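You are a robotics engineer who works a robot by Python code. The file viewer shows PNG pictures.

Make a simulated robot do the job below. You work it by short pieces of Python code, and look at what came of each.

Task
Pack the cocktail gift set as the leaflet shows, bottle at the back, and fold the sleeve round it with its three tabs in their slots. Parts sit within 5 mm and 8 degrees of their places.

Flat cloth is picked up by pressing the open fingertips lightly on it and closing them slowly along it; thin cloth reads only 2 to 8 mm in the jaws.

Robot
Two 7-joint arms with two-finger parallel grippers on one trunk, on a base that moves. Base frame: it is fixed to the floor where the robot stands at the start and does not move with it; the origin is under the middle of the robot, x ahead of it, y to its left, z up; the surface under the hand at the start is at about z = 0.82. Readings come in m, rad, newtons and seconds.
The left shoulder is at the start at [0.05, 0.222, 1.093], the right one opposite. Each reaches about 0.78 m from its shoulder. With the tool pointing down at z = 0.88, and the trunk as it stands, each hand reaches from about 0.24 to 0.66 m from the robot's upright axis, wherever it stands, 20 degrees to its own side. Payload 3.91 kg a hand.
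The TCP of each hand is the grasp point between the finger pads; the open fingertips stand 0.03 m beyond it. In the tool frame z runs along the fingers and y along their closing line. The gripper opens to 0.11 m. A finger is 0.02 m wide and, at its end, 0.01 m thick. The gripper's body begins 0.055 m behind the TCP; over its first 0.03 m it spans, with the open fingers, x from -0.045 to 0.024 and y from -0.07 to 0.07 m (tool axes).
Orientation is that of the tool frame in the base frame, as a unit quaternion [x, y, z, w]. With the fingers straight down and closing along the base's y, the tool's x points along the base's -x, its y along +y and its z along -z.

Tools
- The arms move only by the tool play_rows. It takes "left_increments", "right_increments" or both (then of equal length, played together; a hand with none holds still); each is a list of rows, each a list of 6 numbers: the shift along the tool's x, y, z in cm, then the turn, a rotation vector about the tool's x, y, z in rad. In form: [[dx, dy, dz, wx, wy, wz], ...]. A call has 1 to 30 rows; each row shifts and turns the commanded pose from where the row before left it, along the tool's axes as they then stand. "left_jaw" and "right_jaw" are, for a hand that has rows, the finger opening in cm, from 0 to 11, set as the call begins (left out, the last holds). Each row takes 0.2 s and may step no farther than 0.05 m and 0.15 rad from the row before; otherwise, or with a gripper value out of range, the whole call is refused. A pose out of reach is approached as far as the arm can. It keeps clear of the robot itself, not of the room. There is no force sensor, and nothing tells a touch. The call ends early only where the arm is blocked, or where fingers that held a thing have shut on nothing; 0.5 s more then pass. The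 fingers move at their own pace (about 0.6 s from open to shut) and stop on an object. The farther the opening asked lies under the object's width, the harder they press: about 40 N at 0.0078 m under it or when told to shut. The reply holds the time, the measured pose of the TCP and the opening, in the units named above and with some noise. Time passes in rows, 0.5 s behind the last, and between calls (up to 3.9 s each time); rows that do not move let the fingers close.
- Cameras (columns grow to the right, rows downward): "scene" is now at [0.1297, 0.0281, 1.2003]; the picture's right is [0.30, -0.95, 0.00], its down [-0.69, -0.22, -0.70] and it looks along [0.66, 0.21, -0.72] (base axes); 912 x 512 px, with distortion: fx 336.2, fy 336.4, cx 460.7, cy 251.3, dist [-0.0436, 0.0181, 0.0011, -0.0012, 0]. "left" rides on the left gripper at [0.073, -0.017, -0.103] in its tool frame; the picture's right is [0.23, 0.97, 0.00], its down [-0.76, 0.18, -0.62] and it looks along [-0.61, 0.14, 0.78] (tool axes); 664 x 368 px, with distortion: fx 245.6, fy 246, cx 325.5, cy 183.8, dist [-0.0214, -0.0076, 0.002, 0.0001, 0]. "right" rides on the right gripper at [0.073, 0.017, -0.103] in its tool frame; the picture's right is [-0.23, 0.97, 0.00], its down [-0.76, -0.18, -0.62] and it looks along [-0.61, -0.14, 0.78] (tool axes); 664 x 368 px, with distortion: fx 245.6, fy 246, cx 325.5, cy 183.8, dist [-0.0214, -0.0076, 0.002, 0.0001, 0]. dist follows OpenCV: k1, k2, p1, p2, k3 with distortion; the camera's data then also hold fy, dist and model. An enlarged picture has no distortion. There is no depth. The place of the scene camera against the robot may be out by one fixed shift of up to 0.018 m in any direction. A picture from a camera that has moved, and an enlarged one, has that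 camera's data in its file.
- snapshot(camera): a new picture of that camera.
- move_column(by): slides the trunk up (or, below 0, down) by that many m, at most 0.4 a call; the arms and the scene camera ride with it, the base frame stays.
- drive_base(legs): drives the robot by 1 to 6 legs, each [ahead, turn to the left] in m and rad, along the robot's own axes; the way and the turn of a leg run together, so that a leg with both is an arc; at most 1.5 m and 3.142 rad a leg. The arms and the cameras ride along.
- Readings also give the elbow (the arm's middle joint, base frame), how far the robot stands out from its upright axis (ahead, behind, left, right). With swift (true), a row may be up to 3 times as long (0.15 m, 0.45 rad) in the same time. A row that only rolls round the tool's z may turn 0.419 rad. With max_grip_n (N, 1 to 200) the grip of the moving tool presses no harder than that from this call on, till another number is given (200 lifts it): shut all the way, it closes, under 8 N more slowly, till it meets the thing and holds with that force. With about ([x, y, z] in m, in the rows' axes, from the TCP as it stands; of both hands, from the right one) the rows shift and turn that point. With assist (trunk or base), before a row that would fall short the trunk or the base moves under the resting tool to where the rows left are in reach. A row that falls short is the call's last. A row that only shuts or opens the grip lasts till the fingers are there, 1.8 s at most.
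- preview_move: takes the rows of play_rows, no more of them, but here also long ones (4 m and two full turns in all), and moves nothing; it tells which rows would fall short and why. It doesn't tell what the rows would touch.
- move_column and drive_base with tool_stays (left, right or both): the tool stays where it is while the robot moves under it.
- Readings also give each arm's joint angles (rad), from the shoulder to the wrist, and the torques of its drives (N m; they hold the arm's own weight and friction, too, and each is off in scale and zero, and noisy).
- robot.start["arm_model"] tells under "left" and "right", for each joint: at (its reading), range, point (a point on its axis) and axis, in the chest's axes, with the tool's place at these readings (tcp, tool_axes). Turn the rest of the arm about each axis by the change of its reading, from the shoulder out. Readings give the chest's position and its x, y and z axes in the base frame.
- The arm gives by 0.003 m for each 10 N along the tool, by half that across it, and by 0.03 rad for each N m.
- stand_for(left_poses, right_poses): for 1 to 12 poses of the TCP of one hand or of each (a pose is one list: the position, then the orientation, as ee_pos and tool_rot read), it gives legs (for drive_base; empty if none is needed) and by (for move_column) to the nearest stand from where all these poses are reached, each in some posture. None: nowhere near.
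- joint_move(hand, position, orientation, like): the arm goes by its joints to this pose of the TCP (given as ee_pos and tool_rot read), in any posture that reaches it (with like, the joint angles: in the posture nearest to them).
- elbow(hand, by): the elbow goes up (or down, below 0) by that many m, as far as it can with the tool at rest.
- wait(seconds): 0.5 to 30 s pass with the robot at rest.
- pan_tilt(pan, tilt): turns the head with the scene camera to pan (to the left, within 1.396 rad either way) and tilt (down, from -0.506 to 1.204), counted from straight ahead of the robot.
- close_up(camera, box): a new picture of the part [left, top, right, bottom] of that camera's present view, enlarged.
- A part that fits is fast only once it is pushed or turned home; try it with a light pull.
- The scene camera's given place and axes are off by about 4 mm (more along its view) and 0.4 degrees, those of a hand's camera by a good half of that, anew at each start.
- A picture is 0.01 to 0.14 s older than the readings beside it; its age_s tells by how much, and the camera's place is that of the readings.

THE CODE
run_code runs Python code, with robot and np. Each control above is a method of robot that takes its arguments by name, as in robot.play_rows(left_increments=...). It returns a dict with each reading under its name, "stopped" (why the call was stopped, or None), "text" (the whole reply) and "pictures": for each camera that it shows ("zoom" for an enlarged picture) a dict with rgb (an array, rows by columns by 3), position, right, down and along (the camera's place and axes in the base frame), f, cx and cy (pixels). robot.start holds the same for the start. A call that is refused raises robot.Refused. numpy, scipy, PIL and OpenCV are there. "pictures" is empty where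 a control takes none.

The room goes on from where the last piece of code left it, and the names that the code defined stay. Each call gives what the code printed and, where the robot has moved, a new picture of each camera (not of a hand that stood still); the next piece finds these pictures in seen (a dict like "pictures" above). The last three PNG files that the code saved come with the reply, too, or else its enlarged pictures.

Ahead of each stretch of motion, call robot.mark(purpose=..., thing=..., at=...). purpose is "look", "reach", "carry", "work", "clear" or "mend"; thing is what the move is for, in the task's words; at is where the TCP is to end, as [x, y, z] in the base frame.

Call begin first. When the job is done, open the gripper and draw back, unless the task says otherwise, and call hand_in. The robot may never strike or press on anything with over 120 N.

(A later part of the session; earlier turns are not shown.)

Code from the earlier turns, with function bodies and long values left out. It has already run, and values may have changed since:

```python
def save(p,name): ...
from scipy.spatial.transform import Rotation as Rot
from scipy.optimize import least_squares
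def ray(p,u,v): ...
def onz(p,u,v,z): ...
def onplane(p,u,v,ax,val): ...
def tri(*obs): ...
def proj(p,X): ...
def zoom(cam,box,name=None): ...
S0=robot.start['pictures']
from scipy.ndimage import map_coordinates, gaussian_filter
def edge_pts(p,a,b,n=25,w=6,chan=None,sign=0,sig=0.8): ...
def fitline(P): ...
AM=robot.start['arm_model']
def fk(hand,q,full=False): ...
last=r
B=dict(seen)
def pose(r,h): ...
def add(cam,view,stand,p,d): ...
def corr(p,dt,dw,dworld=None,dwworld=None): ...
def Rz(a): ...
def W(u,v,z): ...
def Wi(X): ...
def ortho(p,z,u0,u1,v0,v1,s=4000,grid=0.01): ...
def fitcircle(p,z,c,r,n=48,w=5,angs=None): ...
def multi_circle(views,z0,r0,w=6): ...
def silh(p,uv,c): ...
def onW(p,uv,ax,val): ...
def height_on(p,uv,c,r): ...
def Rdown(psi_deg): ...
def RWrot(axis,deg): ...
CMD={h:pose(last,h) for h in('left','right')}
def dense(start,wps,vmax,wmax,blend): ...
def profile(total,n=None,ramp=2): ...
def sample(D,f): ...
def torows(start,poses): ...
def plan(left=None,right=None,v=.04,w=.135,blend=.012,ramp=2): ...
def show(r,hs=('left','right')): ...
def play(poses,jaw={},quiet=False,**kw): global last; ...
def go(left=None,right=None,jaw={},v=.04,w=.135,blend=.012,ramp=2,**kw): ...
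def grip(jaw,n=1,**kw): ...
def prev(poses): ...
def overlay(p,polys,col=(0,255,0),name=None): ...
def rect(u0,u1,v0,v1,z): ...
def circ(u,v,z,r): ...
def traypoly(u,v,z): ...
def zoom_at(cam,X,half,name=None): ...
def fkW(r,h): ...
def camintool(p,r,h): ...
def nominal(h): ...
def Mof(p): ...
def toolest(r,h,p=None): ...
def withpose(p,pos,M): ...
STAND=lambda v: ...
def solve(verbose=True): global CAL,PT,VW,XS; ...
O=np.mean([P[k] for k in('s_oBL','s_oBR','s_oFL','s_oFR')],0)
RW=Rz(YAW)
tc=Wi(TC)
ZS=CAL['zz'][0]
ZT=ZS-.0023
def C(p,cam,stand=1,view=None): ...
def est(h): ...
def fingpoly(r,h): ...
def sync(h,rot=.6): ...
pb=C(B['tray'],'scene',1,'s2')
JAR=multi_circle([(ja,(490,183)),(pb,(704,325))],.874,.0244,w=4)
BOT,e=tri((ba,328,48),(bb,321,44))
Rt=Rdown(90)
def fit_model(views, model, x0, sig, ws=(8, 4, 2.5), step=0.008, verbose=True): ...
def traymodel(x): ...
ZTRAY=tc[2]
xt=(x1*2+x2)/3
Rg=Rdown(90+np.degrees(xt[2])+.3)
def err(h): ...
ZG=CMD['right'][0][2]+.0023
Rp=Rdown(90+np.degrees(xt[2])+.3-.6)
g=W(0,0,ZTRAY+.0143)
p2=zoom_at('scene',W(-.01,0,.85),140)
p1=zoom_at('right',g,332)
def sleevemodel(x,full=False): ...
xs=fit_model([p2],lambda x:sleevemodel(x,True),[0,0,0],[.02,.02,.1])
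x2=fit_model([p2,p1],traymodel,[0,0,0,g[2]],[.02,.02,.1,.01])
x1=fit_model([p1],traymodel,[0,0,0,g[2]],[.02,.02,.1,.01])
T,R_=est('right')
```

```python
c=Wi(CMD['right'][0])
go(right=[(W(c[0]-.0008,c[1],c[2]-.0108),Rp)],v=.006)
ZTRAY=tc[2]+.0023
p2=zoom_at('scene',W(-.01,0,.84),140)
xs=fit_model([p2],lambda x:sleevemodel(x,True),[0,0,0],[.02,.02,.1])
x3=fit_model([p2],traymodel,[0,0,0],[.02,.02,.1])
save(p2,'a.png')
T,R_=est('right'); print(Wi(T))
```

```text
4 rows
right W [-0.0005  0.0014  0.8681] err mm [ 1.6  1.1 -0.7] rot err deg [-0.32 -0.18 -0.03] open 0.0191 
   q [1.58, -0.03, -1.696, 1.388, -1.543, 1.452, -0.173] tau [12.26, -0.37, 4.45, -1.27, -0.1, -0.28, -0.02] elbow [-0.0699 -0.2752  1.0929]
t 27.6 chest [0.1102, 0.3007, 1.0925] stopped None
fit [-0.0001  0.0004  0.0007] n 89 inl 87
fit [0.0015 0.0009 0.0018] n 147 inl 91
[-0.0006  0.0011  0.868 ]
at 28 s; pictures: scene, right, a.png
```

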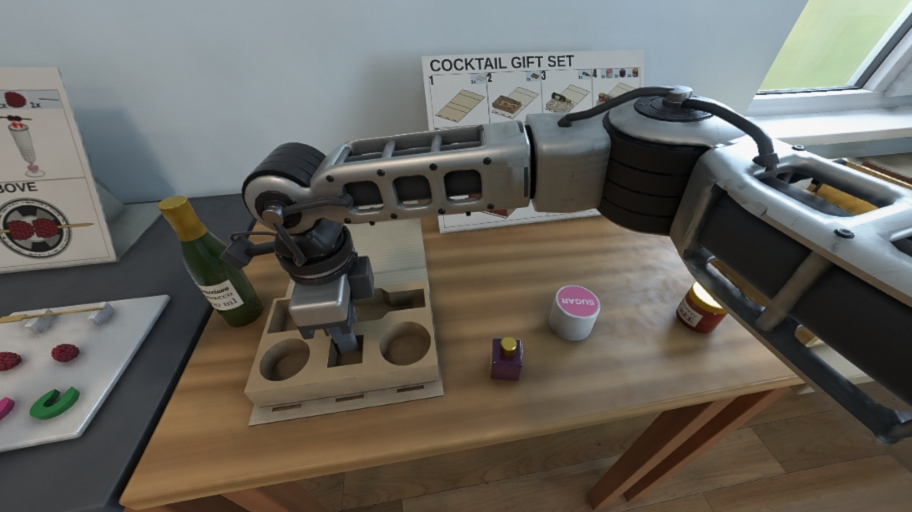

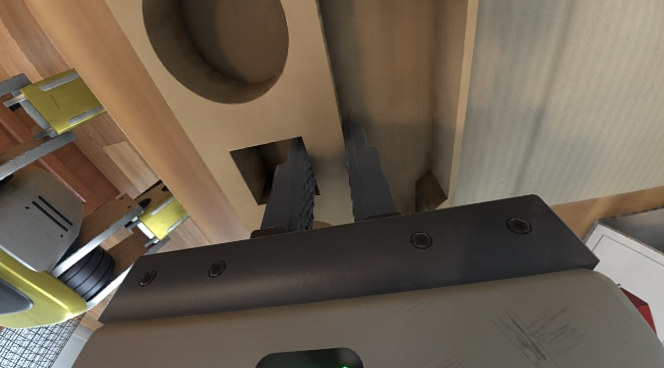

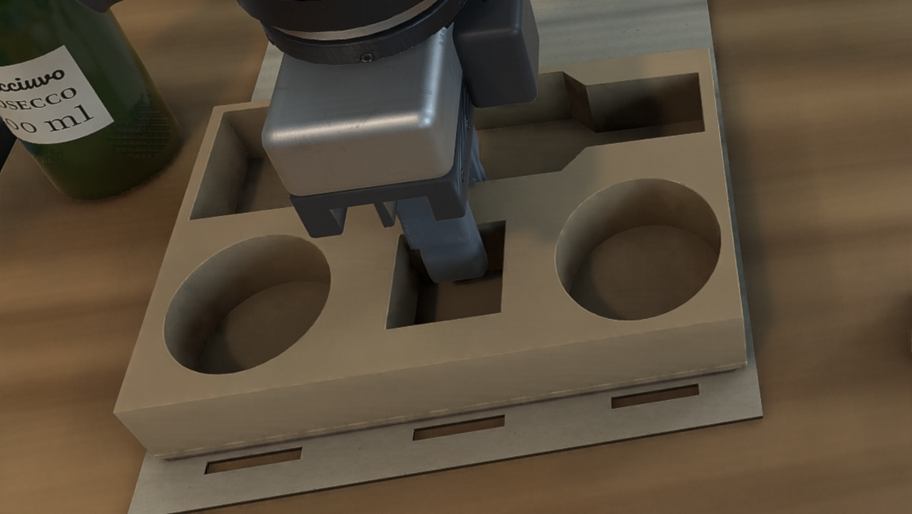

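```python
c=Wi(CMD['right'][0]); jc=Wi(JAR[0])
robot.mark(purpose="clear",thing="tray",at=W(jc[0],jc[1],.935).tolist())
play({'right':[(W(c[0]-.0003,c[1],c[2]-.0008),Rp)]*2},jaw={'right':4.0})
print('label',height_on(pb,(665,405),JAR[0],.025),height_on(C(B['rt'],'right',1,'r2'),(190,102),JAR[0],.025),height_on(C(B['rt'],'right',1,'r2'),(243,112),JAR[0],.025))
go(right=[(W(c[0],c[1],.955),Rp),(W(jc[0],jc[1],.955),Rdown(84))],blend=.015)
def box(x0,x1,y0,y1,z0,z1,st=.008):
    g=[np.linspace(a,b,max(2,int((b-a)/st)+1)) for a,b in((x0,x1),(y0,y1),(z0,z1))]
    return np.stack(np.meshgrid(*g),-1).reshape(-1,3)
def handpts(h,o):
    s=1 if h=='right' else -1
    f=np.vstack([box(-.01,.01,o/2,o/2+.01,.005,.03,.003),box(-.01,.01,o/2,o/2+.015,-.055,.005,.004)]); f=np.vstack([f,f*[1,-1,1]])
    wr=box(-.045,.045,-.045,.045,-.235,-.125); wr=wr[np.hypot(wr[:,0],wr[:,1])<.05]
    b=np.vstack([box(-.024,.024,-.07,.07,-.085,-.055),box(-.05,.03,-.05,.05,-.125,-.06),box(.06,.115,s*.02-.025,s*.02+.025,-.14,-.085),wr])
    return f,b
def clearance(poses,h,o,sdf):
    f,b=handpts(h,o); out=[]
    for P_,R_ in poses: out.append((sdf(Wi(P_+f@R_.T)).min(),sdf(Wi(P_+b@R_.T)).min()))
    return (np.array(out).T*1000).round(0)
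def sd_cyl(c,r,z1):
    return lambda X:np.maximum(np.hypot(X[:,0]-c[0],X[:,1]-c[1])-r,X[:,2]-z1)
def sd_box(lo,hi):
    lo=np.array(lo);hi=np.array(hi)
    def f(X):
        d=np.maximum(lo-X,X-hi); return np.linalg.norm(np.maximum(d,0),axis=1)+np.minimum(d.max(1),0)
    return f
bc=Wi(BOT); PHI=12
Rb=RWrot([1,0,0],-(90-PHI))@Rdown(270); print(RW.T@Rb)
HG=.080; DG=.025
Pb=W(bc[0],bc[1],ZT+HG)-Rb[:,2]*DG
plb=plan(left=[(Pb-Rb[:,2]*.085+[0,0,.02],Rb),(Pb-Rb[:,2]*.05,Rb)],blend=.015)
prev(plb)
print(clearance(plb['left'],'left',.09,sd_cyl(bc,.026,1.01))); print(clearance(plb['left'],'left',.09,sd_box([-.08,.29,.8],[.14,.5,.86])))
Rb1=RWrot([1,0,0],90)@Rb
prev({'left':[plb['left'][-1],(Pb,Rb),(Pb+[0,0,.08],Rb),(W(.035,.01,.97),Rb1),(W(.035,.01,.89),Rb1)]})
p2=zoom_at('scene',W(-.01,0,.84),140)
xs=fit_model([p2],lambda x:sleevemodel(x,True),[0,0,0],[.02,.02,.1])
x3=fit_model([p2],traymodel,[0,0,0],[.02,.02,.1]); overlay(p2,traymodel(x3),name='a.png');
```

```text
2 rows
right W [-0.0005  0.0011  0.8653] err mm [ 1.9  0.8 -2.7] rot err deg [-0.15 -0.17 -0.03] open 0.0401 
   q [1.578, -0.03, -1.698, 1.389, -1.545, 1.45, -0.169] tau [12.43, 0.17, 4.69, -0.52, 0.01, -0.26, 0.1] elbow [-0.0699 -0.2798  1.0915]
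t 28.4 chest [0.1101, 0.3007, 1.0925] stopped None
label (np.float64(0.0317), 133) (np.float64(0.0323), 134) (np.float64(0.0156), 88)
16 rows
right W [-0.0342 -0.4758  0.9555] err mm [0.2 1.7 0.5] rot err deg [-0.25 -0.4  -0.1 ] open 0.0401 
   q [1.738, 1.389, -1.581, 1.883, -1.501, 1.705, -0.976] tau [7.81, -2.01, 4.8, -1.01, -0.02, -0.16, 0.02] elbow [-0.2996 -0.5946  1.1059]
t 32.1 chest [0.1104, 0.3013, 1.0926] stopped None
[[-0.     -1.     -0.    ]
 [-0.2079  0.     -0.9781]
 [ 0.9781 -0.     -0.2079]]
left hand would fall short: row 12, 13, 14, 15, 16, 17 (row 12: joint 1, 5 at its end (1 is at the shoulder); short by 0.007 m and 0.052 rad; another posture of the arm reaches the last pose; with assist the robot looks for a place from which the rows are in reach)
[[151. 140. 125. 112.  99.  87.  77.  68.  59.  50.  43.  40.  42.  47.  53.  57.  43.  36.]
 [122. 115. 107.  96.  88.  84.  83.  81.  80.  84.  91. 100. 107. 117. 127. 125. 106.  96.]]
[[174. 165. 153. 142. 132. 122. 113. 105.  98.  92.  86.  82.  80.  79.  78.  73.  62.  56.]
 [258. 248. 233. 218. 203. 187. 171. 155. 139. 123. 109.  95.  82.  69.  58.  44.  27.  19.]]
left hand would fall short: row 1, 2, 3, 4, 5 (row 1: joint 1, 5 at its end (1 is at the shoulder); short by 0.076 m and 0.628 rad; another posture of the arm reaches the last pose; with assist the robot looks for a place from which the rows are in reach)
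fit [0.0004 0.0005 0.0012] n 92 inl 81
fit [ 0.0022  0.0003 -0.0023] n 182 inl 98
at 32 s; pictures: scene, right, a.png
```

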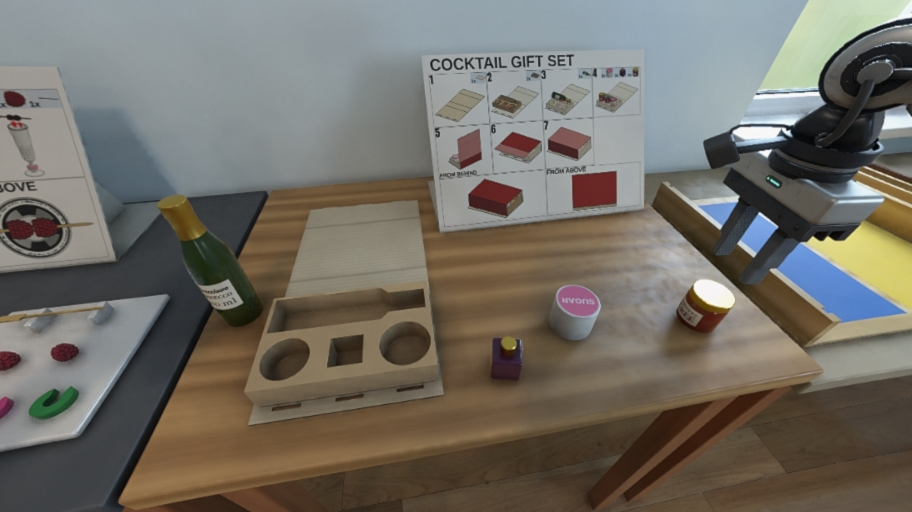

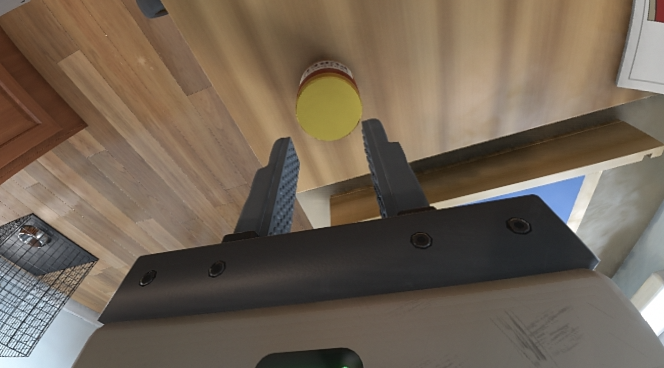

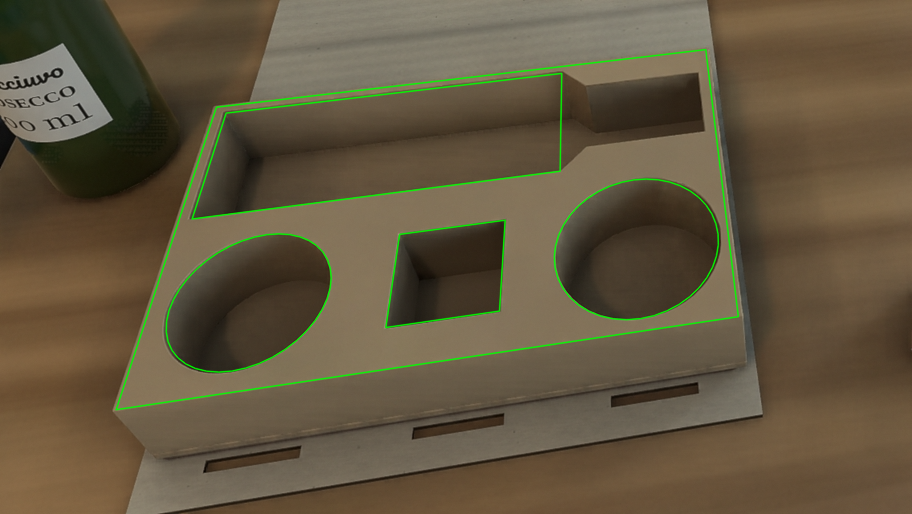

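```python
def traypoly(u,v,z):
    k=1.0045
    L=[rect(-.066,.066,-.103,.103,z),rect(-.05,-.0113,-.0195,.0195,z),circ(-.0307,.0687,z,.0274),circ(-.0307,-.0687,z,.0304),
       [W(a,b,z) for a,b in((.0087,.098),(.0087,-.04),(.019,-.05),(.019,-.0977),(.0517,-.0977),(.0517,-.05),(.062,-.04),(.062,.098),(.0087,.098))]]
    return [[W(u+Wi(q)[0]*k,v+Wi(q)[1]*k,z) for q in l] for l in L]
x3=fit_model([p2],traymodel,[0,0,0],[.02,.02,.1]); print('tray rel sleeve',x3-xs)
def tochest(P_,R_,r=None):
    r=r or last; M=np.array(r['chest axes']).T; return M.T@(P_-np.array(r['chest position'])),M.T@R_
def chestW(X): return Wi(np.array(last['chest position'])+np.array(X)@np.array(last['chest axes']))
def ik(h,P_,R_,q0,iters=60,elz=None):
    Pc,Rc=tochest(P_,R_); q=np.array(q0,float); lim=np.array(AM[h]['range'])
    for i in range(iters):
        p,R,pts,axs=fk(h,q,True)
        e=np.r_[Pc-p,.2*Rot.from_matrix(Rc@R.T).as_rotvec()]
        J=np.vstack([np.cross(axs,p-pts).T,.2*axs.T])
        if elz is not None:
            e=np.r_[e,.3*(elz-last['chest position'][2]-pts[3][2])]; j=np.cross(axs,pts[3]-pts)[:,2]; j[3:]=0; J=np.vstack([J,.3*j])
        if np.linalg.norm(e)<1e-5: break
        dq=J.T@np.linalg.solve(J@J.T+1e-4*np.eye(len(e)),e); q=np.clip(q+dq*min(1,.4/np.abs(dq).max()),lim[:,0],lim[:,1])
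    return q,np.linalg.norm(e),min((q-lim[:,0]).min(),(lim[:,1]-q).min()),chestW(fk(h,q,True)[2][3])
rng=np.random.default_rng(0)
def allik(h,P_,R_,elzs=(.95,1.0,1.05,1.1),n=14):
    lim=np.array(AM[h]['range'])
    for ez in elzs:
        S=[]
        for i in range(n):
            q,e,m,el=ik(h,P_,R_,rng.uniform(lim[:,0],lim[:,1]),elz=ez)
            if e<1e-4 and not any(np.abs(q-s).max()<.05 for s in S): S.append(q); print(ez,q.round(2),round(m,2),el.round(3))
print('grasp');allik('left',Pb,Rb)
print('place');allik('left',W(.035,.01,.89),Rb1)
print(last['left_joint angles'])
```

```text
fit [ 0.0023  0.0001 -0.0004] n 214 inl 150
tray rel sleeve [ 0.0019 -0.0004 -0.0016]
grasp
0.95 [ 0.74  0.83 -0.57  1.1  -0.82  1.58 -1.55] 0.43 [-0.205  0.354  0.95 ]
1.0 [ 0.99  0.97 -1.12  1.1  -0.46  1.45 -1.73] 0.56 [-0.2    0.377  1.   ]
1.1 [ 1.68  0.89 -2.4   1.1   0.31  1.42 -2.16] 0.17 [-0.159  0.363  1.1  ]
1.1 [ 1.68  0.89 -2.4   1.1  -2.83 -1.42  0.99] 0.04 [-0.159  0.363  1.1  ]
place
1.05 [ 1.41  0.39 -1.42  1.62  1.35 -1.87  2.78] 0.14 [-0.08   0.234  1.05 ]
1.05 [ 1.41  0.39 -1.41  1.62 -1.79  1.87 -0.36] 0.14 [-0.08   0.234  1.05 ]
1.1 [ 1.6   0.39 -1.67  1.62 -1.61  1.68 -0.33] 0.32 [-0.077  0.235  1.1  ]
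1.1 [ 1.6   0.39 -1.67  1.62  1.53 -1.68  2.81] 0.19 [-0.077  0.235  1.1  ]
[0.119, 1.972, 0.209, 1.991, 2.075, -1.691, 0.471]
at 32 s; pictures: none, as the robot has not moved
```

```python
Ppre=Pb-Rb[:,2]*.075+[0,0,.03]
for ez in(.96,.98,1.0):
    print(ik('left',Ppre,Rb,[.85,.95,-.8,1.1,2.5,-1.55,1.5],elz=ez))
qpre=ik('left',Ppre,Rb,[.85,.95,-.8,1.1,2.5,-1.55,1.5],elz=1.0)[0]
def fkq(h,q):
    P_,R_=fk(h,q); M=np.array(last['chest axes']).T; return np.array(last['chest position'])+M@P_,M@R_
q0=np.array(last['left_joint angles']); path=[fkq('left',q0+(qpre-q0)*f) for f in np.linspace(0,1,12)]
for P_,R_ in path: print(Wi(P_).round(3),(R_[:,2]@RW).round(2))
print(clearance(path,'left',.11,sd_cyl(bc,.026,1.01))); print(clearance(path,'left',.11,sd_box([-.08,.29,.8],[.14,.5,.86])))
l2=C(B['left'],'left',1,'l2'); r2=C(B['right'],'right',1,'r2'); sc2=C(B['scene'],'scene',1,'s2'); sc0=C(S0['scene'],'scene',0,'s0')
print('pick stand',Wi(tri((l2,328,189),(sc2,99,308),(sc0,248,137))[0]),'plate corner',Wi(tri((l2,291,191),(sc2,170,295),(sc0,283,144))[0]),'flute',Wi(onz(l2,482,167,.82)))
print(clearance([(Pb,Rb)],'left',.11,sd_box([-.08,.29,.8],[.14,.5,.85])))
```

```text
(array([ 0.8255,  0.7718, -0.241 ,  0.8841,  2.0997, -1.9012,  1.6673]), np.float64(8.670630337557117e-06), np.float64(0.1059125854307239), array([-0.186 ,  0.3454,  0.96  ]))
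(array([ 0.8843,  0.8724, -0.5181,  0.8842,  2.3126, -1.8112,  1.5982]), np.float64(4.5120322749175825e-06), np.float64(0.1959108618669121), array([-0.1932,  0.3629,  0.98  ]))
(array([ 0.9745,  0.9451, -0.7866,  0.8843,  2.4937, -1.7477,  1.5269]), np.float64(8.358252159811793e-06), np.float64(0.2594433746273994), array([-0.1963,  0.3743,  1.    ]))
[-0.092  0.299  1.069] [ 0. -0. -1.]
[-0.084  0.314  1.064] [ 0.01 -0.16 -0.99]
[-0.075  0.327  1.055] [ 0.03 -0.31 -0.95]
[-0.064  0.337  1.044] [ 0.05 -0.46 -0.89]
[-0.051  0.343  1.031] [ 0.07 -0.58 -0.81]
[-0.036  0.344  1.016] [ 0.08 -0.69 -0.72]
[-0.019  0.341  1.001] [ 0.08 -0.78 -0.62]
[-0.     0.333  0.987] [ 0.08 -0.85 -0.52]
[0.02  0.32  0.974] [ 0.07 -0.9  -0.43]
[0.041 0.303 0.963] [ 0.05 -0.94 -0.34]
[0.062 0.282 0.955] [ 0.03 -0.96 -0.27]
[0.084 0.258 0.95 ] [ 0.   -0.98 -0.21]
[[154. 143. 136. 132. 129. 123. 116. 107.  96.  83.  69.  60.]
 [128. 139. 146. 159. 169. 172. 173. 171. 166. 158. 142. 121.]]
[[178. 163. 146. 129. 111.  96.  84.  75.  70.  68.  76.  85.]
 [263. 246. 224. 199. 173. 148. 123. 100.  80.  66.  57.  54.]]
pick stand [0.0994 0.3434 0.8474] plate corner [0.1328 0.2819 0.8261] flute [0.0126 0.6001 0.82  ]
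[[75.]
 [26.]]
at 32 s; pictures: none, as the robot has not moved
```

```python
for i,ez in((7,1.06),(9,1.04)):
    Pm,Rm=plb['left'][i]
    qm,e,m,el=ik('left',Pm,Rm,qpre,elz=ez); print(i,Wi(Pm),qm,e,m,el)
    path=[fkq('left',q0+(qm-q0)*f) for f in np.linspace(0,1,12)]
    print(clearance(path,'left',.11,sd_cyl(bc,.026,1.01))); print(clearance(path,'left',.11,sd_cyl([.0126,.6],.035,1.05)))
print(clearance(plb['left'],'left',.11,sd_cyl([.0126,.6],.035,1.05)))
```

```text
7 [-0.0106  0.2842  1.01  ] [ 1.2302  1.1538 -0.8528  1.3702  2.0777 -2.0071  1.0707] 0.015501080859125778 0.0 [-0.2266  0.4077  1.0602]
[[154. 154. 155. 155. 151. 145. 135. 122. 106.  88.  68.  48.]
 [128. 141. 152. 159. 163. 163. 159. 151. 137. 120.  99.  77.]]
[[214. 198. 186. 178. 173. 170. 169. 170. 174. 181. 191. 203.]
 [210. 189. 167. 148. 134. 124. 114. 105.  99.  97. 102. 116.]]
9 [0.0124 0.2802 0.9935] [ 1.1319  1.0733 -0.7686  1.2009  2.1329 -2.0071  1.1874] 0.009921729014229164 0.0 [-0.212   0.3964  1.0401]
[[154. 151. 151. 150. 147. 142. 133. 120. 103.  83.  60.  36.]
 [128. 141. 151. 160. 167. 170. 167. 157. 142. 125. 104.  83.]]
[[214. 196. 183. 174. 168. 164. 164. 165. 171. 179. 192. 207.]
 [210. 186. 160. 138. 122. 110.  93.  81.  71.  67.  71.  92.]]
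[[213. 210. 205. 202. 200. 199. 199. 200. 202. 204. 208. 213. 219. 225. 232. 244. 265. 275.]
 [208. 202. 194. 181. 164. 149. 133. 117. 102.  92.  84.  77.  72.  68.  66.  71.  90.  99.]]
at 32 s; pictures: none, as the robot has not moved
```

```python
for i,ez in((9,1.09),(11,1.05),(12,1.04),(13,1.03),(15,1.0),(17,1.0)):
    Pm,Rm=plb['left'][i]
    qm,e,m,el=ik('left',Pm,Rm,qpre,elz=ez); print(i,Wi(Pm),qm,round(e,4),m,el)
    path=[fkq('left',q0+(qm-q0)*f) for f in np.linspace(0,1,12)]
    print('  bottle',clearance(path,'left',.11,sd_cyl(bc,.026,1.01)).min(1),'flute',clearance(path,'left',.11,sd_cyl([.0126,.6],.03,1.05)).min(1),'plate',clearance(path,'left',.11,sd_box([-.08,.33,.8],[.14,.5,.852])).min(1))
print('flute rim',height_on(l2,(567,268),W(.0126,.6,0),0))
```

```text
9 [0.0124 0.2802 0.9935] [ 1.5285  1.1642 -1.419   1.2013  2.3683 -1.8867  1.0511] 0.0 0.12047449300378243 [-0.2217  0.4072  1.09  ]
  bottle [41. 84.] flute [177.  64.] plate [ 79. 121.]
11 [0.0355 0.2763 0.977 ] [ 1.234   1.0746 -1.0621  1.0461  2.3659 -1.9107  1.2172] 0.0 0.09639311959579344 [-0.2063  0.3948  1.05  ]
  bottle [ 36. 100.] flute [171.  40.] plate [ 78. 100.]
12 [0.047  0.2744 0.9687] [ 1.1833  1.0424 -1.027   0.977   2.4123 -1.8868  1.2732] 0.0 0.12034097920922737 [-0.2013  0.3898  1.04  ]
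  bottle [ 41. 107.] flute [170.  25.] plate [75. 88.]
13 [0.0585 0.2724 0.9605] [ 1.1351  1.012  -0.9933  0.9154  2.4593 -1.8568  1.3305] 0.0 0.15036741008269616 [-0.1973  0.3848  1.03  ]
  bottle [ 47. 117.] flute [170.  18.] plate [73. 77.]
15 [0.0815 0.2636 0.9401] [ 0.9836  0.9371 -0.8144  0.842   2.486  -1.7752  1.4754] 0.0 0.23191458615007177 [-0.1939  0.3725  1.    ]
  bottle [ 62. 125.] flute [170.  13.] plate [72. 52.]
17 [0.0835 0.2339 0.9153] [ 0.9875  0.9603 -1.0072  0.9314  2.6226 -1.6285  1.418 ] 0.0 0.23972700538935277 [-0.1981  0.3755  1.    ]
  bottle [43. 96.] flute [182.  30.] plate [64. 32.]
flute rim (np.float64(0.1978), -29)
at 32 s; pictures: none, as the robot has not moved
```

```python
Pm,Rm=plb['left'][11]
qm,e,m,el=ik('left',Pm,Rm,qpre,elz=1.05)
robot.mark(purpose="reach",thing="bottle",at=Pb.tolist())
last=robot.joint_move(hand='left',position=Pm.tolist(),orientation=Rot.from_matrix(Rm).as_quat().tolist(),like=qm.tolist())
CMD['left']=(Pm,Rm); show(last,['left'])
assert not last['stopped']
plb=plan(left=[(Pb-Rb[:,2]*.072+[0,0,.012],Rb),(Pb-Rb[:,2]*.04,Rb)],blend=.012)
r=prev(plb); print(clearance(plb['left'],'left',.10,sd_cyl(bc,.026,1.01)).min(1),clearance(plb['left'],'left',.11,sd_cyl([.0126,.6],.03,1.03)).min(1))
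r2_=prev({'left':[plb['left'][-1],(Pb,Rb),(Pb+[0,0,.06],Rb),(W(.035,.01,.96),Rb1),(W(.035,.01,.89),Rb1)]})
if r['text'].startswith('every'):
    play(plb,jaw={'left':10})
```

```text
left W [0.0356 0.2758 0.9785] err mm [ 0.1 -0.6  1.5] rot err deg [ 0.23 -0.09 -0.15] open 0.1101 
   q [1.194, 1.063, -0.99, 1.045, 2.33, -1.929, 1.229] tau [8.9, 2.29, 5.08, 1.15, 0.82, -0.1, 0.03] elbow [-0.2038  0.3926  1.0474]
t 34.8 chest [0.1102, 0.3009, 1.0934] stopped None
every row is in reach
[33. 86.] [221.  78.]
every row is in reach
7 rows
left W [0.085  0.2235 0.9122] err mm [ 1.5 -0.7 -1. ] rot err deg [-0.06  0.25  0.03] open 0.0998 
   q [0.946, 0.942, -0.939, 0.958, 2.58, -1.611, 1.445] tau [8.86, 4.36, 4.8, 2.21, 0.98, -0.04, -0.01] elbow [-0.1994  0.3714  0.9957]
t 36.6 chest [0.1103, 0.3009, 1.0934] stopped None
at 37 s; pictures: scene, left
```

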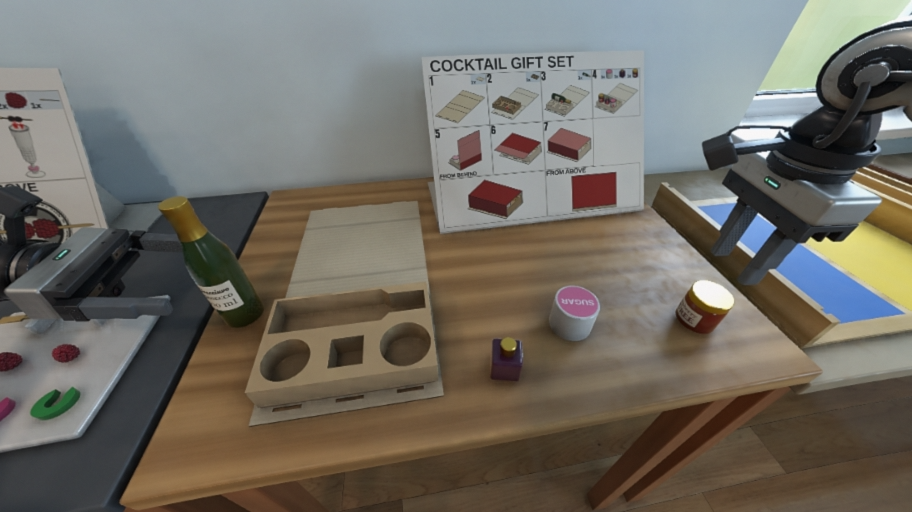

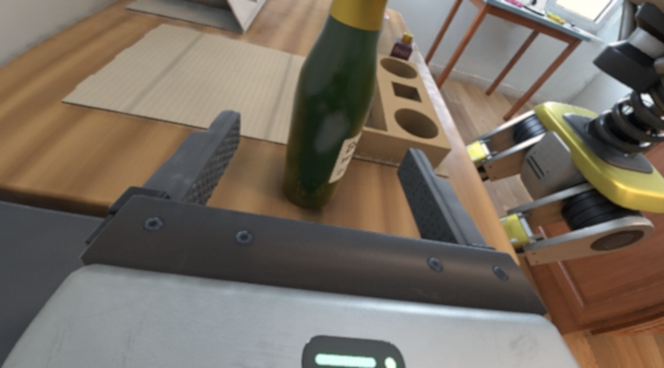

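```python
RB=.0255
def cylsil(p,c,ax,r,h0,h1):
    o=np.array(p['position'])-c; o=o-ax*(o@ax); d=np.linalg.norm(o); e=o/d; f=np.cross(ax,e); a=np.arccos(r/d)
    return [[c+r*(np.cos(a)*e+s*np.sin(a)*f)+ax*h for h in(h0,h1)] for s in(-1,1)]
Z=np.array([0,0,1.])
pL=zoom_at('left',W(bc[0],bc[1],.88),170); pS=zoom_at('scene',W(bc[0],bc[1]+.02,.9),130)
pL2=zoom_at('left',W(.25,.05,.82),130)
for p in(pL,pS):
    print(fit_model([p],lambda x:cylsil(p,W(x[0],x[1],ZT),Z,x[2],.005,.095),[bc[0],bc[1],RB],[.01,.01,.0002],step=.003))
print('tray from left');xl=fit_model([pL],traymodel,x3,[.02,.02,.1])
print('sleeve from left');xsl=fit_model([pL2],lambda x:sleevemodel(x,True)+[[W(x[0]+.337,x[1]+.108,ZS),W(x[0]+.337,x[1]+.085,ZS)]],[0,0,0],[.02,.02,.001])
overlay(pL,cylsil(pL,W(bc[0],bc[1],ZT),Z,RB,0,.1)+[circ(bc[0],bc[1],ZT,RB)]+fingpoly(last,'left')+traymodel(x3),name='a.png')
overlay(pS,cylsil(pS,W(bc[0],bc[1],ZT),Z,RB,0,.1)+[circ(bc[0],bc[1],ZT,RB)]+fingpoly(last,'left'),name='b.png')
overlay(pL2,sleevemodel([0,0,0],True),name='c.png')
T,R_=est('left'); print(Wi(T),Wi(CMD['left'][0]))
R4=last; L4=dict(a=pL['raw'],b=pL2['raw'],s=pS['raw'])
```

```text
fit [0.0839 0.1624 0.0255] n 51 inl 46
[0.0839 0.1624 0.0255]
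fit [0.0776 0.1571 0.0255] n 60 inl 48
[0.0776 0.1571 0.0255]
tray from left
fit [ 0.0017 -0.0029 -0.0004] n 165 inl 145
sleeve from left
fit [ 0.003  -0.001   0.0003] n 56 inl 30
[0.0849 0.2234 0.9126] [0.0835 0.2242 0.9132]
at 37 s; pictures: a.png, b.png, c.png
```

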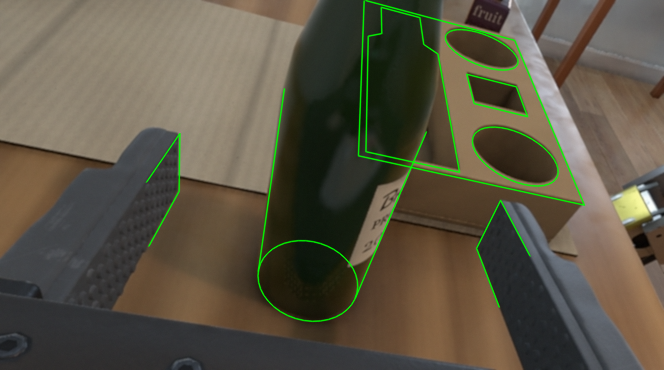

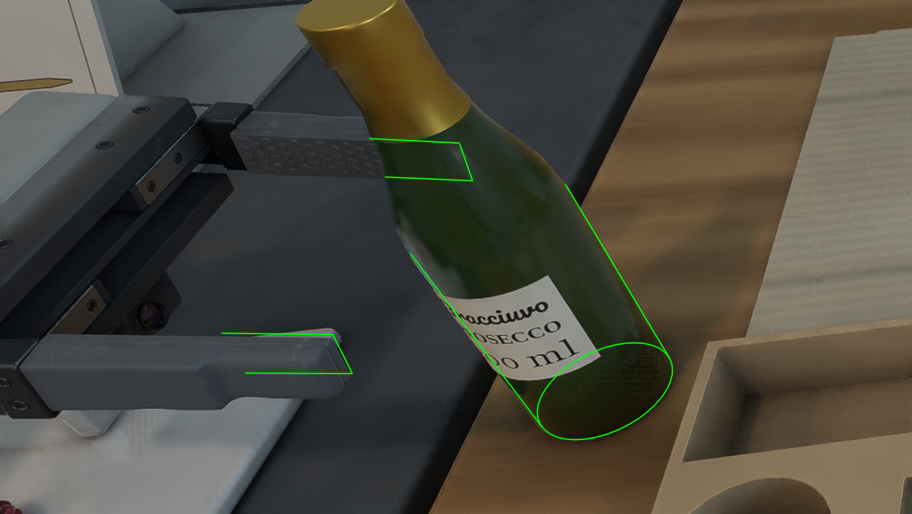

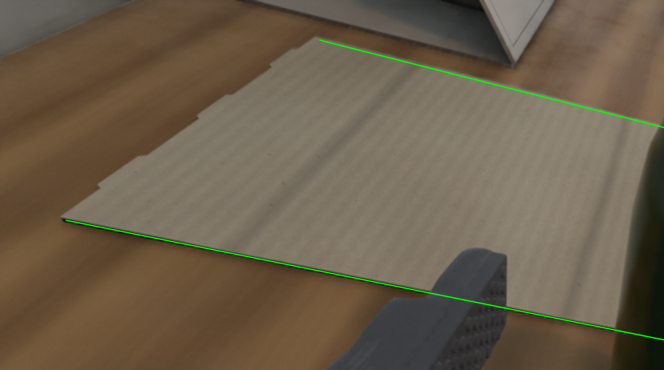

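```python
sync('left')
DG=.024; bc[0]=.0838; bc[1]=.1605
Pb=W(bc[0],bc[1],ZT+HG)-Rb[:,2]*DG
go(left=[(Pb,Rb)],v=.02,jaw={'left':8})
pL=zoom_at('left',W(bc[0],bc[1],.88),170); pS=zoom_at('scene',W(bc[0],bc[1]+.02,.9),130)
xb=fit_model([pL],lambda x:cylsil(pL,W(x[0],x[1],ZT),Z,x[2],.005,.095),[bc[0],bc[1],RB],[.01,.01,.0002],step=.003)
xb2=fit_model([pS],lambda x:cylsil(pS,W(x[0],x[1],ZT),Z,x[2],.005,.095),[bc[0],bc[1],RB],[.00002,.01,.001],step=.003)
if abs(xb[0]-bc[0])<.002 and abs(xb2[1]-bc[1])<.002: grip({'left':0},max_grip_n=45)
pL=zoom_at('left',W(bc[0],bc[1],.88),170); pS=zoom_at('scene',W(bc[0],bc[1]+.02,.9),130)
overlay(pL,cylsil(pL,W(bc[0],bc[1],ZT),Z,RB,0,.1)+[circ(bc[0],bc[1],ZT,RB)]+fingpoly(last,'left'),name='a.png')
overlay(pS,cylsil(pS,W(bc[0],bc[1],ZT),Z,RB,0,.1)+[circ(bc[0],bc[1],ZT,RB)]+fingpoly(last,'left'),name='b.png')
Tg,Rg_=est('left'); print(Wi(Tg),Wi(Pb),np.degrees(Rot.from_matrix(Rg_@Rb.T).as_rotvec()@RW))
```

```text
sync left [ 1.4 -0.8 -0.6] [-0.04  0.31  0.02]
5 rows
left W [0.0821 0.1851 0.9067] err mm [-1.7  1.1  2. ] rot err deg [ 0.02 -0.27  0.03] open 0.0798 
   q [0.892, 0.942, -0.929, 1.108, 2.574, -1.477, 1.471] tau [8.7, 4.3, 5.43, 2.2, 1.09, -0.02, -0.03] elbow [-0.2021  0.3696  0.9863]
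t 38.0 chest [0.1102, 0.3009, 1.0934] stopped None
fit [0.0831 0.1621 0.0255] n 51 inl 47
fit [0.0838 0.1615 0.026 ] n 53 inl 38
1 rows
left W [0.0825 0.1854 0.9069] err mm [-1.3  1.5  2.2] rot err deg [-0.1  -0.16  0.05] open 0.0497 
   q [0.892, 0.941, -0.929, 1.103, 2.576, -1.478, 1.471] tau [8.01, 3.59, 4.4, 1.69, 0.42, -0.12, -0.06] elbow [-0.2021  0.3696  0.9863]
t 39.1 chest [0.1101, 0.3009, 1.0935] stopped None
[0.0823 0.1847 0.9064] [0.0838 0.184  0.9047] [-0.1256 -0.0969  0.0763]
at 39 s; pictures: scene, left, a.png, b.png
```

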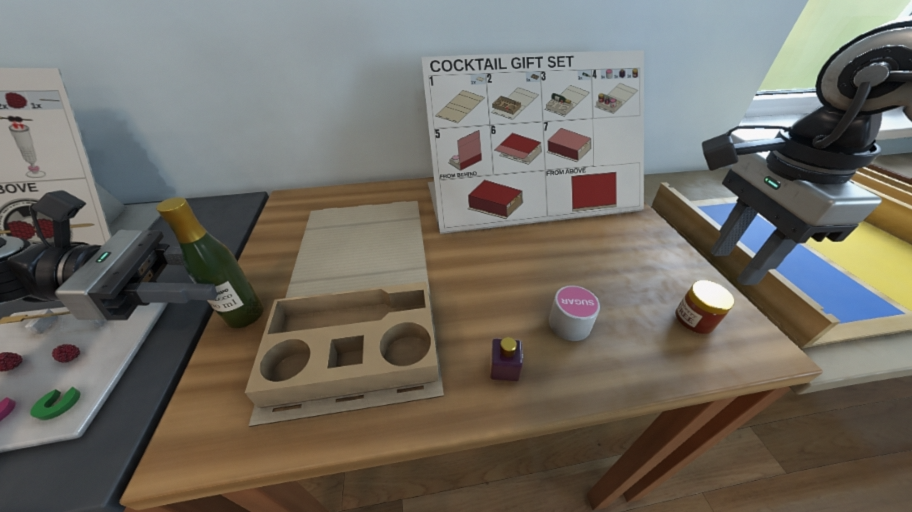

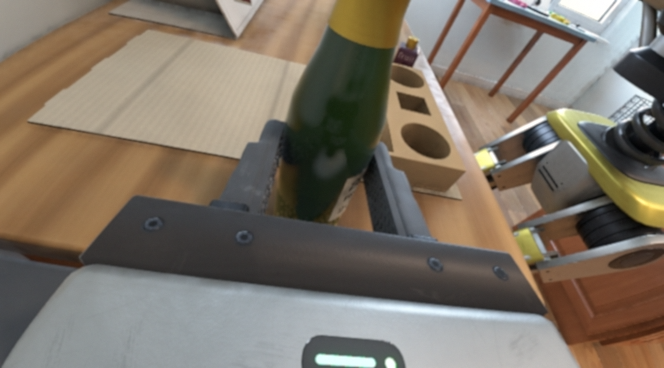

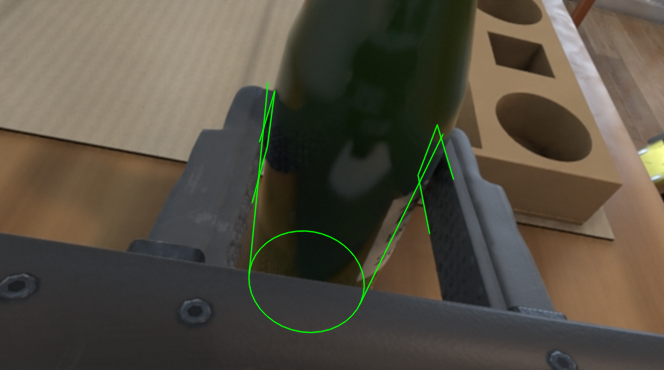

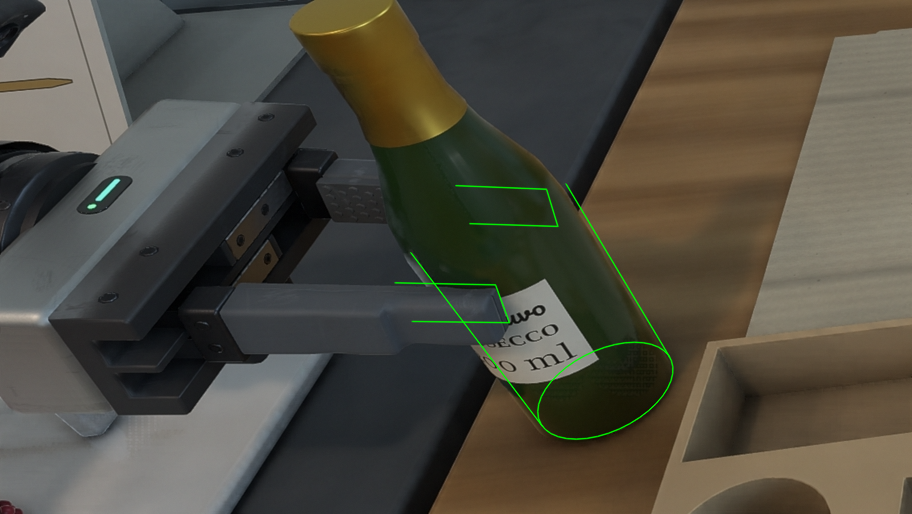

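```python
XT=x3.copy()
def at_grasp(g,R_): return (g-R_[:,2]*DG,R_)
UB=XT[0]+.0355; VB=XT[1]+.095-.081
robot.mark(purpose="carry",thing="bottle",at=at_grasp(W(UB,VB,.866),Rb1)[0].tolist())
pl=plan(left=[at_grasp(W(bc[0],bc[1],.955),Rb),at_grasp(W(UB+.005,VB+.02,.95),RWrot([1,0,0],84)@Rb),at_grasp(W(UB,VB,.893),Rb1)],blend=.015,w=.11,v=.03)
r=prev(pl); assert r['text'].startswith('every')
play(pl)
pS=zoom_at('scene',W(UB,0,.87),120,'a.png'); pL=zoom_at('left',W(UB,-.05,.87),200,'b.png')
T,R_=est('left'); print(Wi(T+R_[:,2]*DG),np.degrees(Rot.from_matrix(R_@Rb1.T).as_rotvec()@RW))
```

```text
every row is in reach
19 rows
left W [0.0354 0.0098 0.9161] err mm [-2.5  0.7 -0.4] rot err deg [-0.04 -0.24 -0.06] open 0.0497 
   q [1.611, 0.396, -1.592, 1.627, 1.534, -1.761, 2.808] tau [11.29, -0.56, 6.69, -0.87, -0.22, -0.24, 0.01] elbow [-0.0779  0.2353  1.101 ]
t 43.4 chest [0.1099, 0.3007, 1.0927] stopped None
[0.0348 0.014  0.8924] [ 0.0494 -0.2679  0.0511]
at 43 s; pictures: scene, left, a.png, b.png
```

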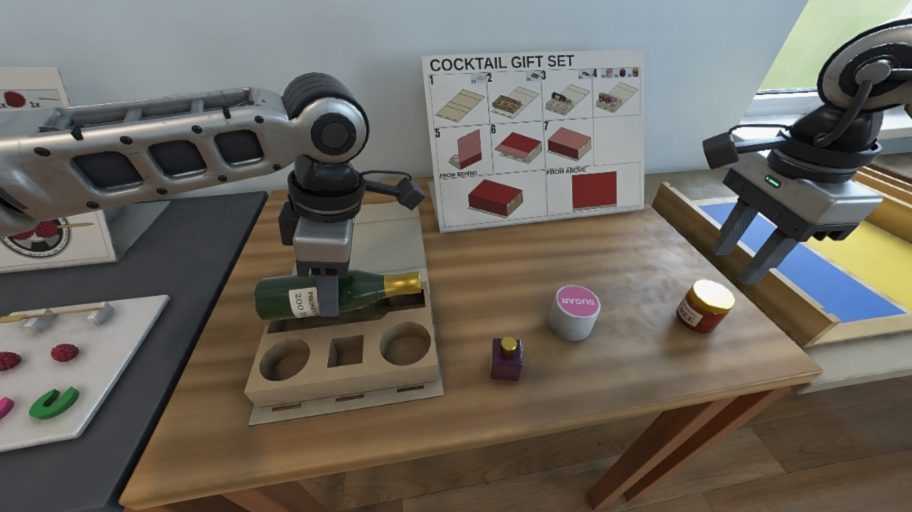

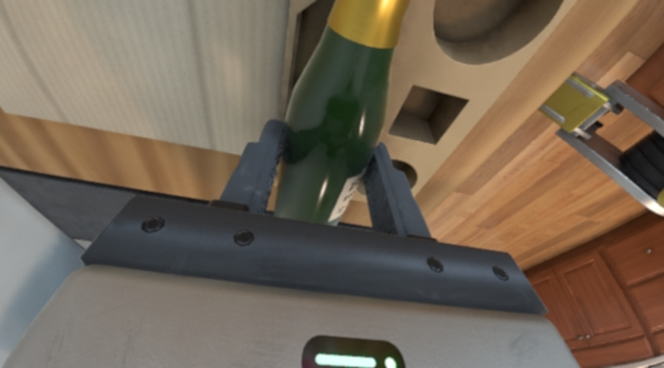

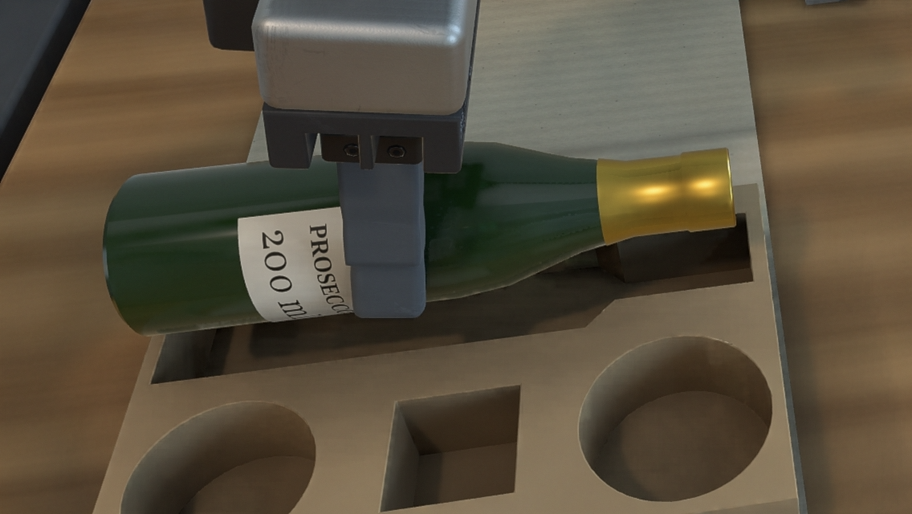

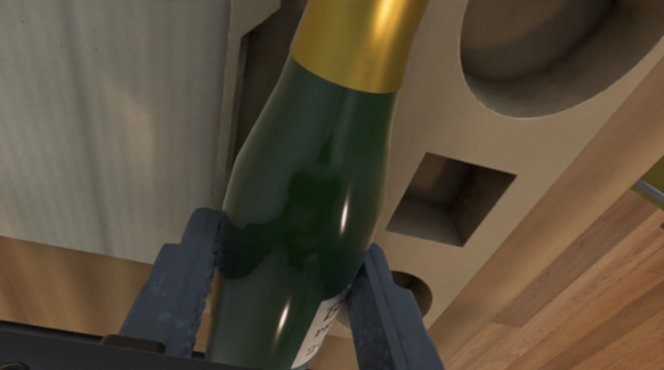

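```python
def ring(c,ax,r,a0=0,a1=2*np.pi,n=41):
    e=np.cross(ax,Z); e/=np.linalg.norm(e); f=np.cross(e,ax)
    return [c+r*(np.cos(a)*e+np.sin(a)*f) for a in np.linspace(a0,a1,n)]
xS=fit_model([pS],traymodel,XT,[.02,.02,.1]); xL=fit_model([pL],lambda x:traymodel(x)[:4],np.r_[XT,ZTRAY],[.02,.02,.1,.002])
g=Wi(T+R_[:,2]*DG); ax=-RW[:,1]
def botmodel(p,x):
    c=W(x[0],x[1],x[2]); 
    return cylsil(p,c,ax,.0253,.006,.06)+cylsil(p,c,ax,.0138,.176,.188)+[ring(c+ax*.1895,ax,.0135,-.6,2.2,9),ring(c+ax*.002,ax,.0245,-.6,2.2,15)]
xb=fit_model([pS],lambda x:botmodel(pS,x),[g[0],g[1]+.081,g[2]],[.005,.005,.0002],step=.002)
overlay(pS,botmodel(pS,xb)+traymodel(xS)+fingpoly(last,'left'),name='a.png'); overlay(pL,traymodel(xL)+fingpoly(last,'left'),name='b.png');
```

```text
fit [ 0.0017 -0.0003 -0.0007] n 136 inl 113
fit [ 0.0009 -0.0009 -0.0038  0.8566] n 91 inl 81
fit [0.0304 0.0948 0.8967] n 82 inl 51
at 43 s; pictures: a.png, b.png
```

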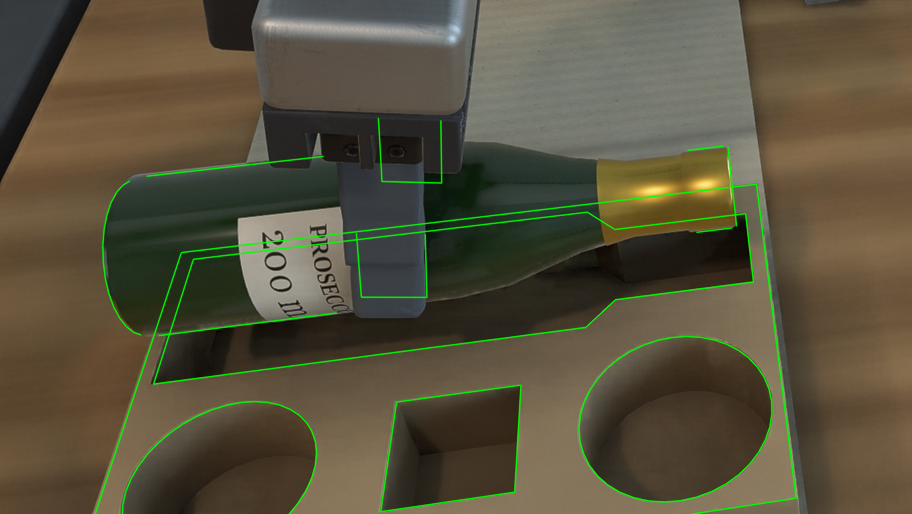

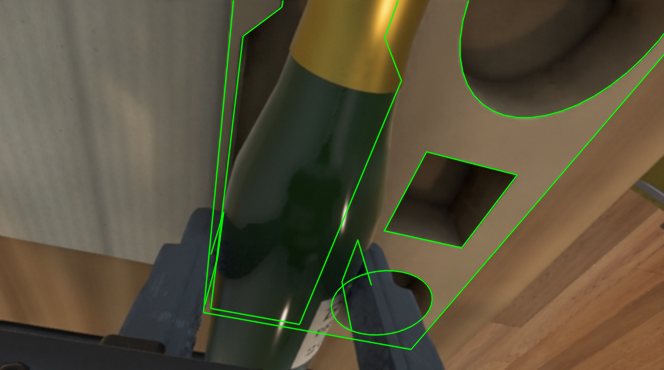

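```python
def rel(h,du=0,dv=0,dz=0): return (CMD[h][0]+RW@np.array([du,dv,dz]),CMD[h][1])
go(left=[rel('left',.0017,-.0005,-.006),rel('left',.0017,-.0005,-.017)],v=.007,blend=.002)
assert err('left')[2]<.003
go(left=[rel('left',0,0,-.0095)],v=.006)
pS=zoom_at('scene',W(UB,0,.86),120,'a.png'); xS=fit_model([pS],traymodel,XT,[.02,.02,.1])
T,R_=est('left'); print(Wi(T+R_[:,2]*DG))
```

```text
5 rows
left W [0.0378 0.0086 0.8994] err mm [-1.8 -0.  -0.1] rot err deg [-0.04 -0.24 -0.06] open 0.0497 
   q [1.58, 0.393, -1.606, 1.616, 1.504, -1.735, 2.803] tau [11.44, -0.42, 6.6, -0.22, -0.19, -0.24, -0.01] elbow [-0.0792  0.2346  1.0949]
t 44.7 chest [0.11, 0.3006, 1.0927] stopped None
4 rows
left W [0.039  0.0101 0.8904] err mm [-0.6  1.5  0.4] rot err deg [-0.04 -0.24 -0.06] open 0.0497 
   q [1.564, 0.391, -1.614, 1.609, 1.489, -1.721, 2.798] tau [11.75, -0.59, 6.73, 0.12, -0.24, -0.25, 0.0] elbow [-0.0778  0.2346  1.09  ]
t 45.7 chest [0.11, 0.3006, 1.0926] stopped None
fit [ 0.0017 -0.0003 -0.0004] n 154 inl 120
[0.0385 0.0142 0.867 ]
at 46 s; pictures: scene, left, a.png
```

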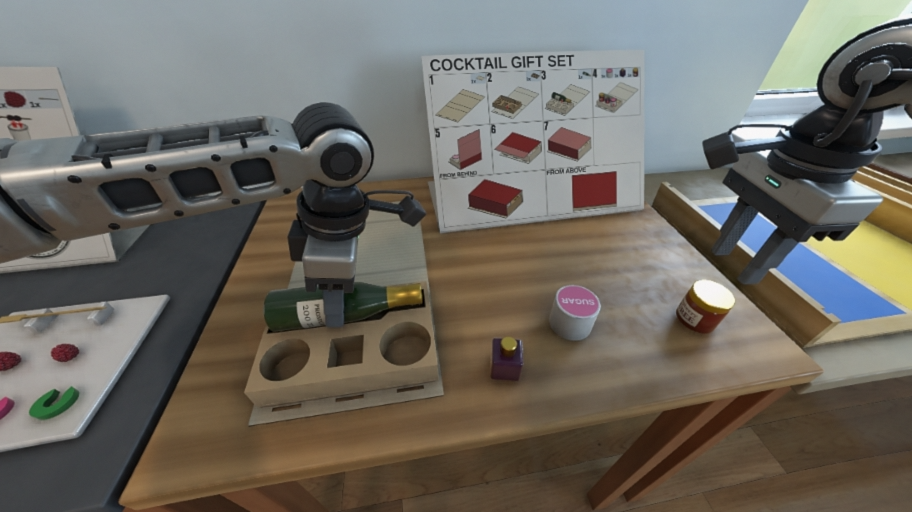

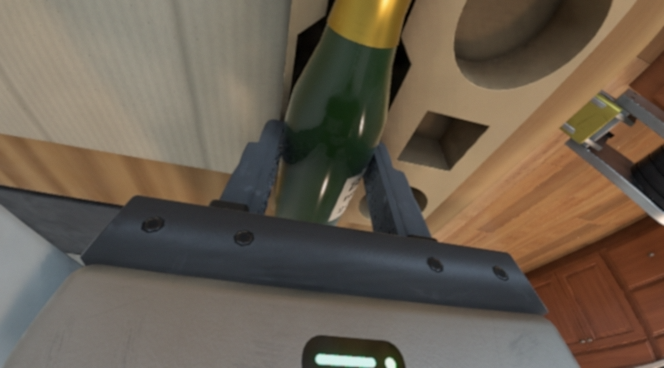

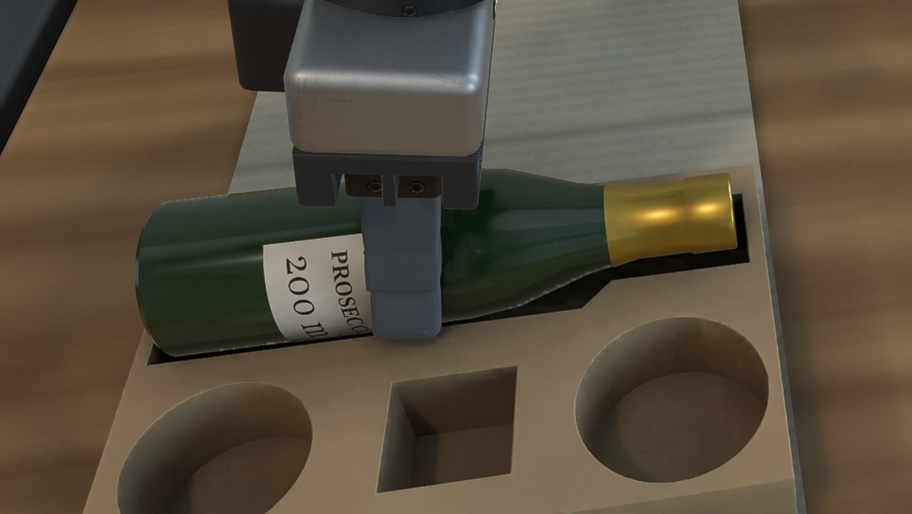

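```python
p_=rel('left',-.001,0,-.0012)
try: play({'left':[p_]*3},jaw={'left':4.8},max_grip_n=1.5)
except RuntimeError as e: print(e)
robot.mark(purpose="clear",thing="bottle",at=CMD['left'][0].tolist())
grip({'left':7},max_grip_n=30)
pS=zoom_at('scene',W(UB,0,.86),120,'a.png'); xS=fit_model([pS],traymodel,XT,[.02,.02,.1])
```

```text
3 rows
left W [0.0384 0.0092 0.8892] err mm [-0.1  0.6  0.4] rot err deg [ 0.12 -0.25  0.11] open 0.0503 
   q [1.564, 0.391, -1.616, 1.616, 1.487, -1.723, 2.805] tau [10.08, -0.48, 6.25, -0.4, -0.14, -0.1, -0.03] elbow [-0.077   0.2347  1.0923]
t 46.6 chest [0.1099, 0.3006, 1.0927] stopped None
1 rows
left W [0.0385 0.0092 0.889 ] err mm [-0.   0.7  0.2] rot err deg [ 0.11 -0.09  0.12] open 0.0699 
   q [1.562, 0.391, -1.614, 1.611, 1.489, -1.723, 2.801] tau [9.66, -0.94, 5.51, -0.51, -0.02, -0.13, 0.02] elbow [-0.0755  0.2335  1.0893]
t 47.2 chest [0.1096, 0.3005, 1.0927] stopped None
fit [ 0.0018 -0.0025 -0.0104] n 170 inl 138
at 47 s; pictures: scene, left, a.png
```

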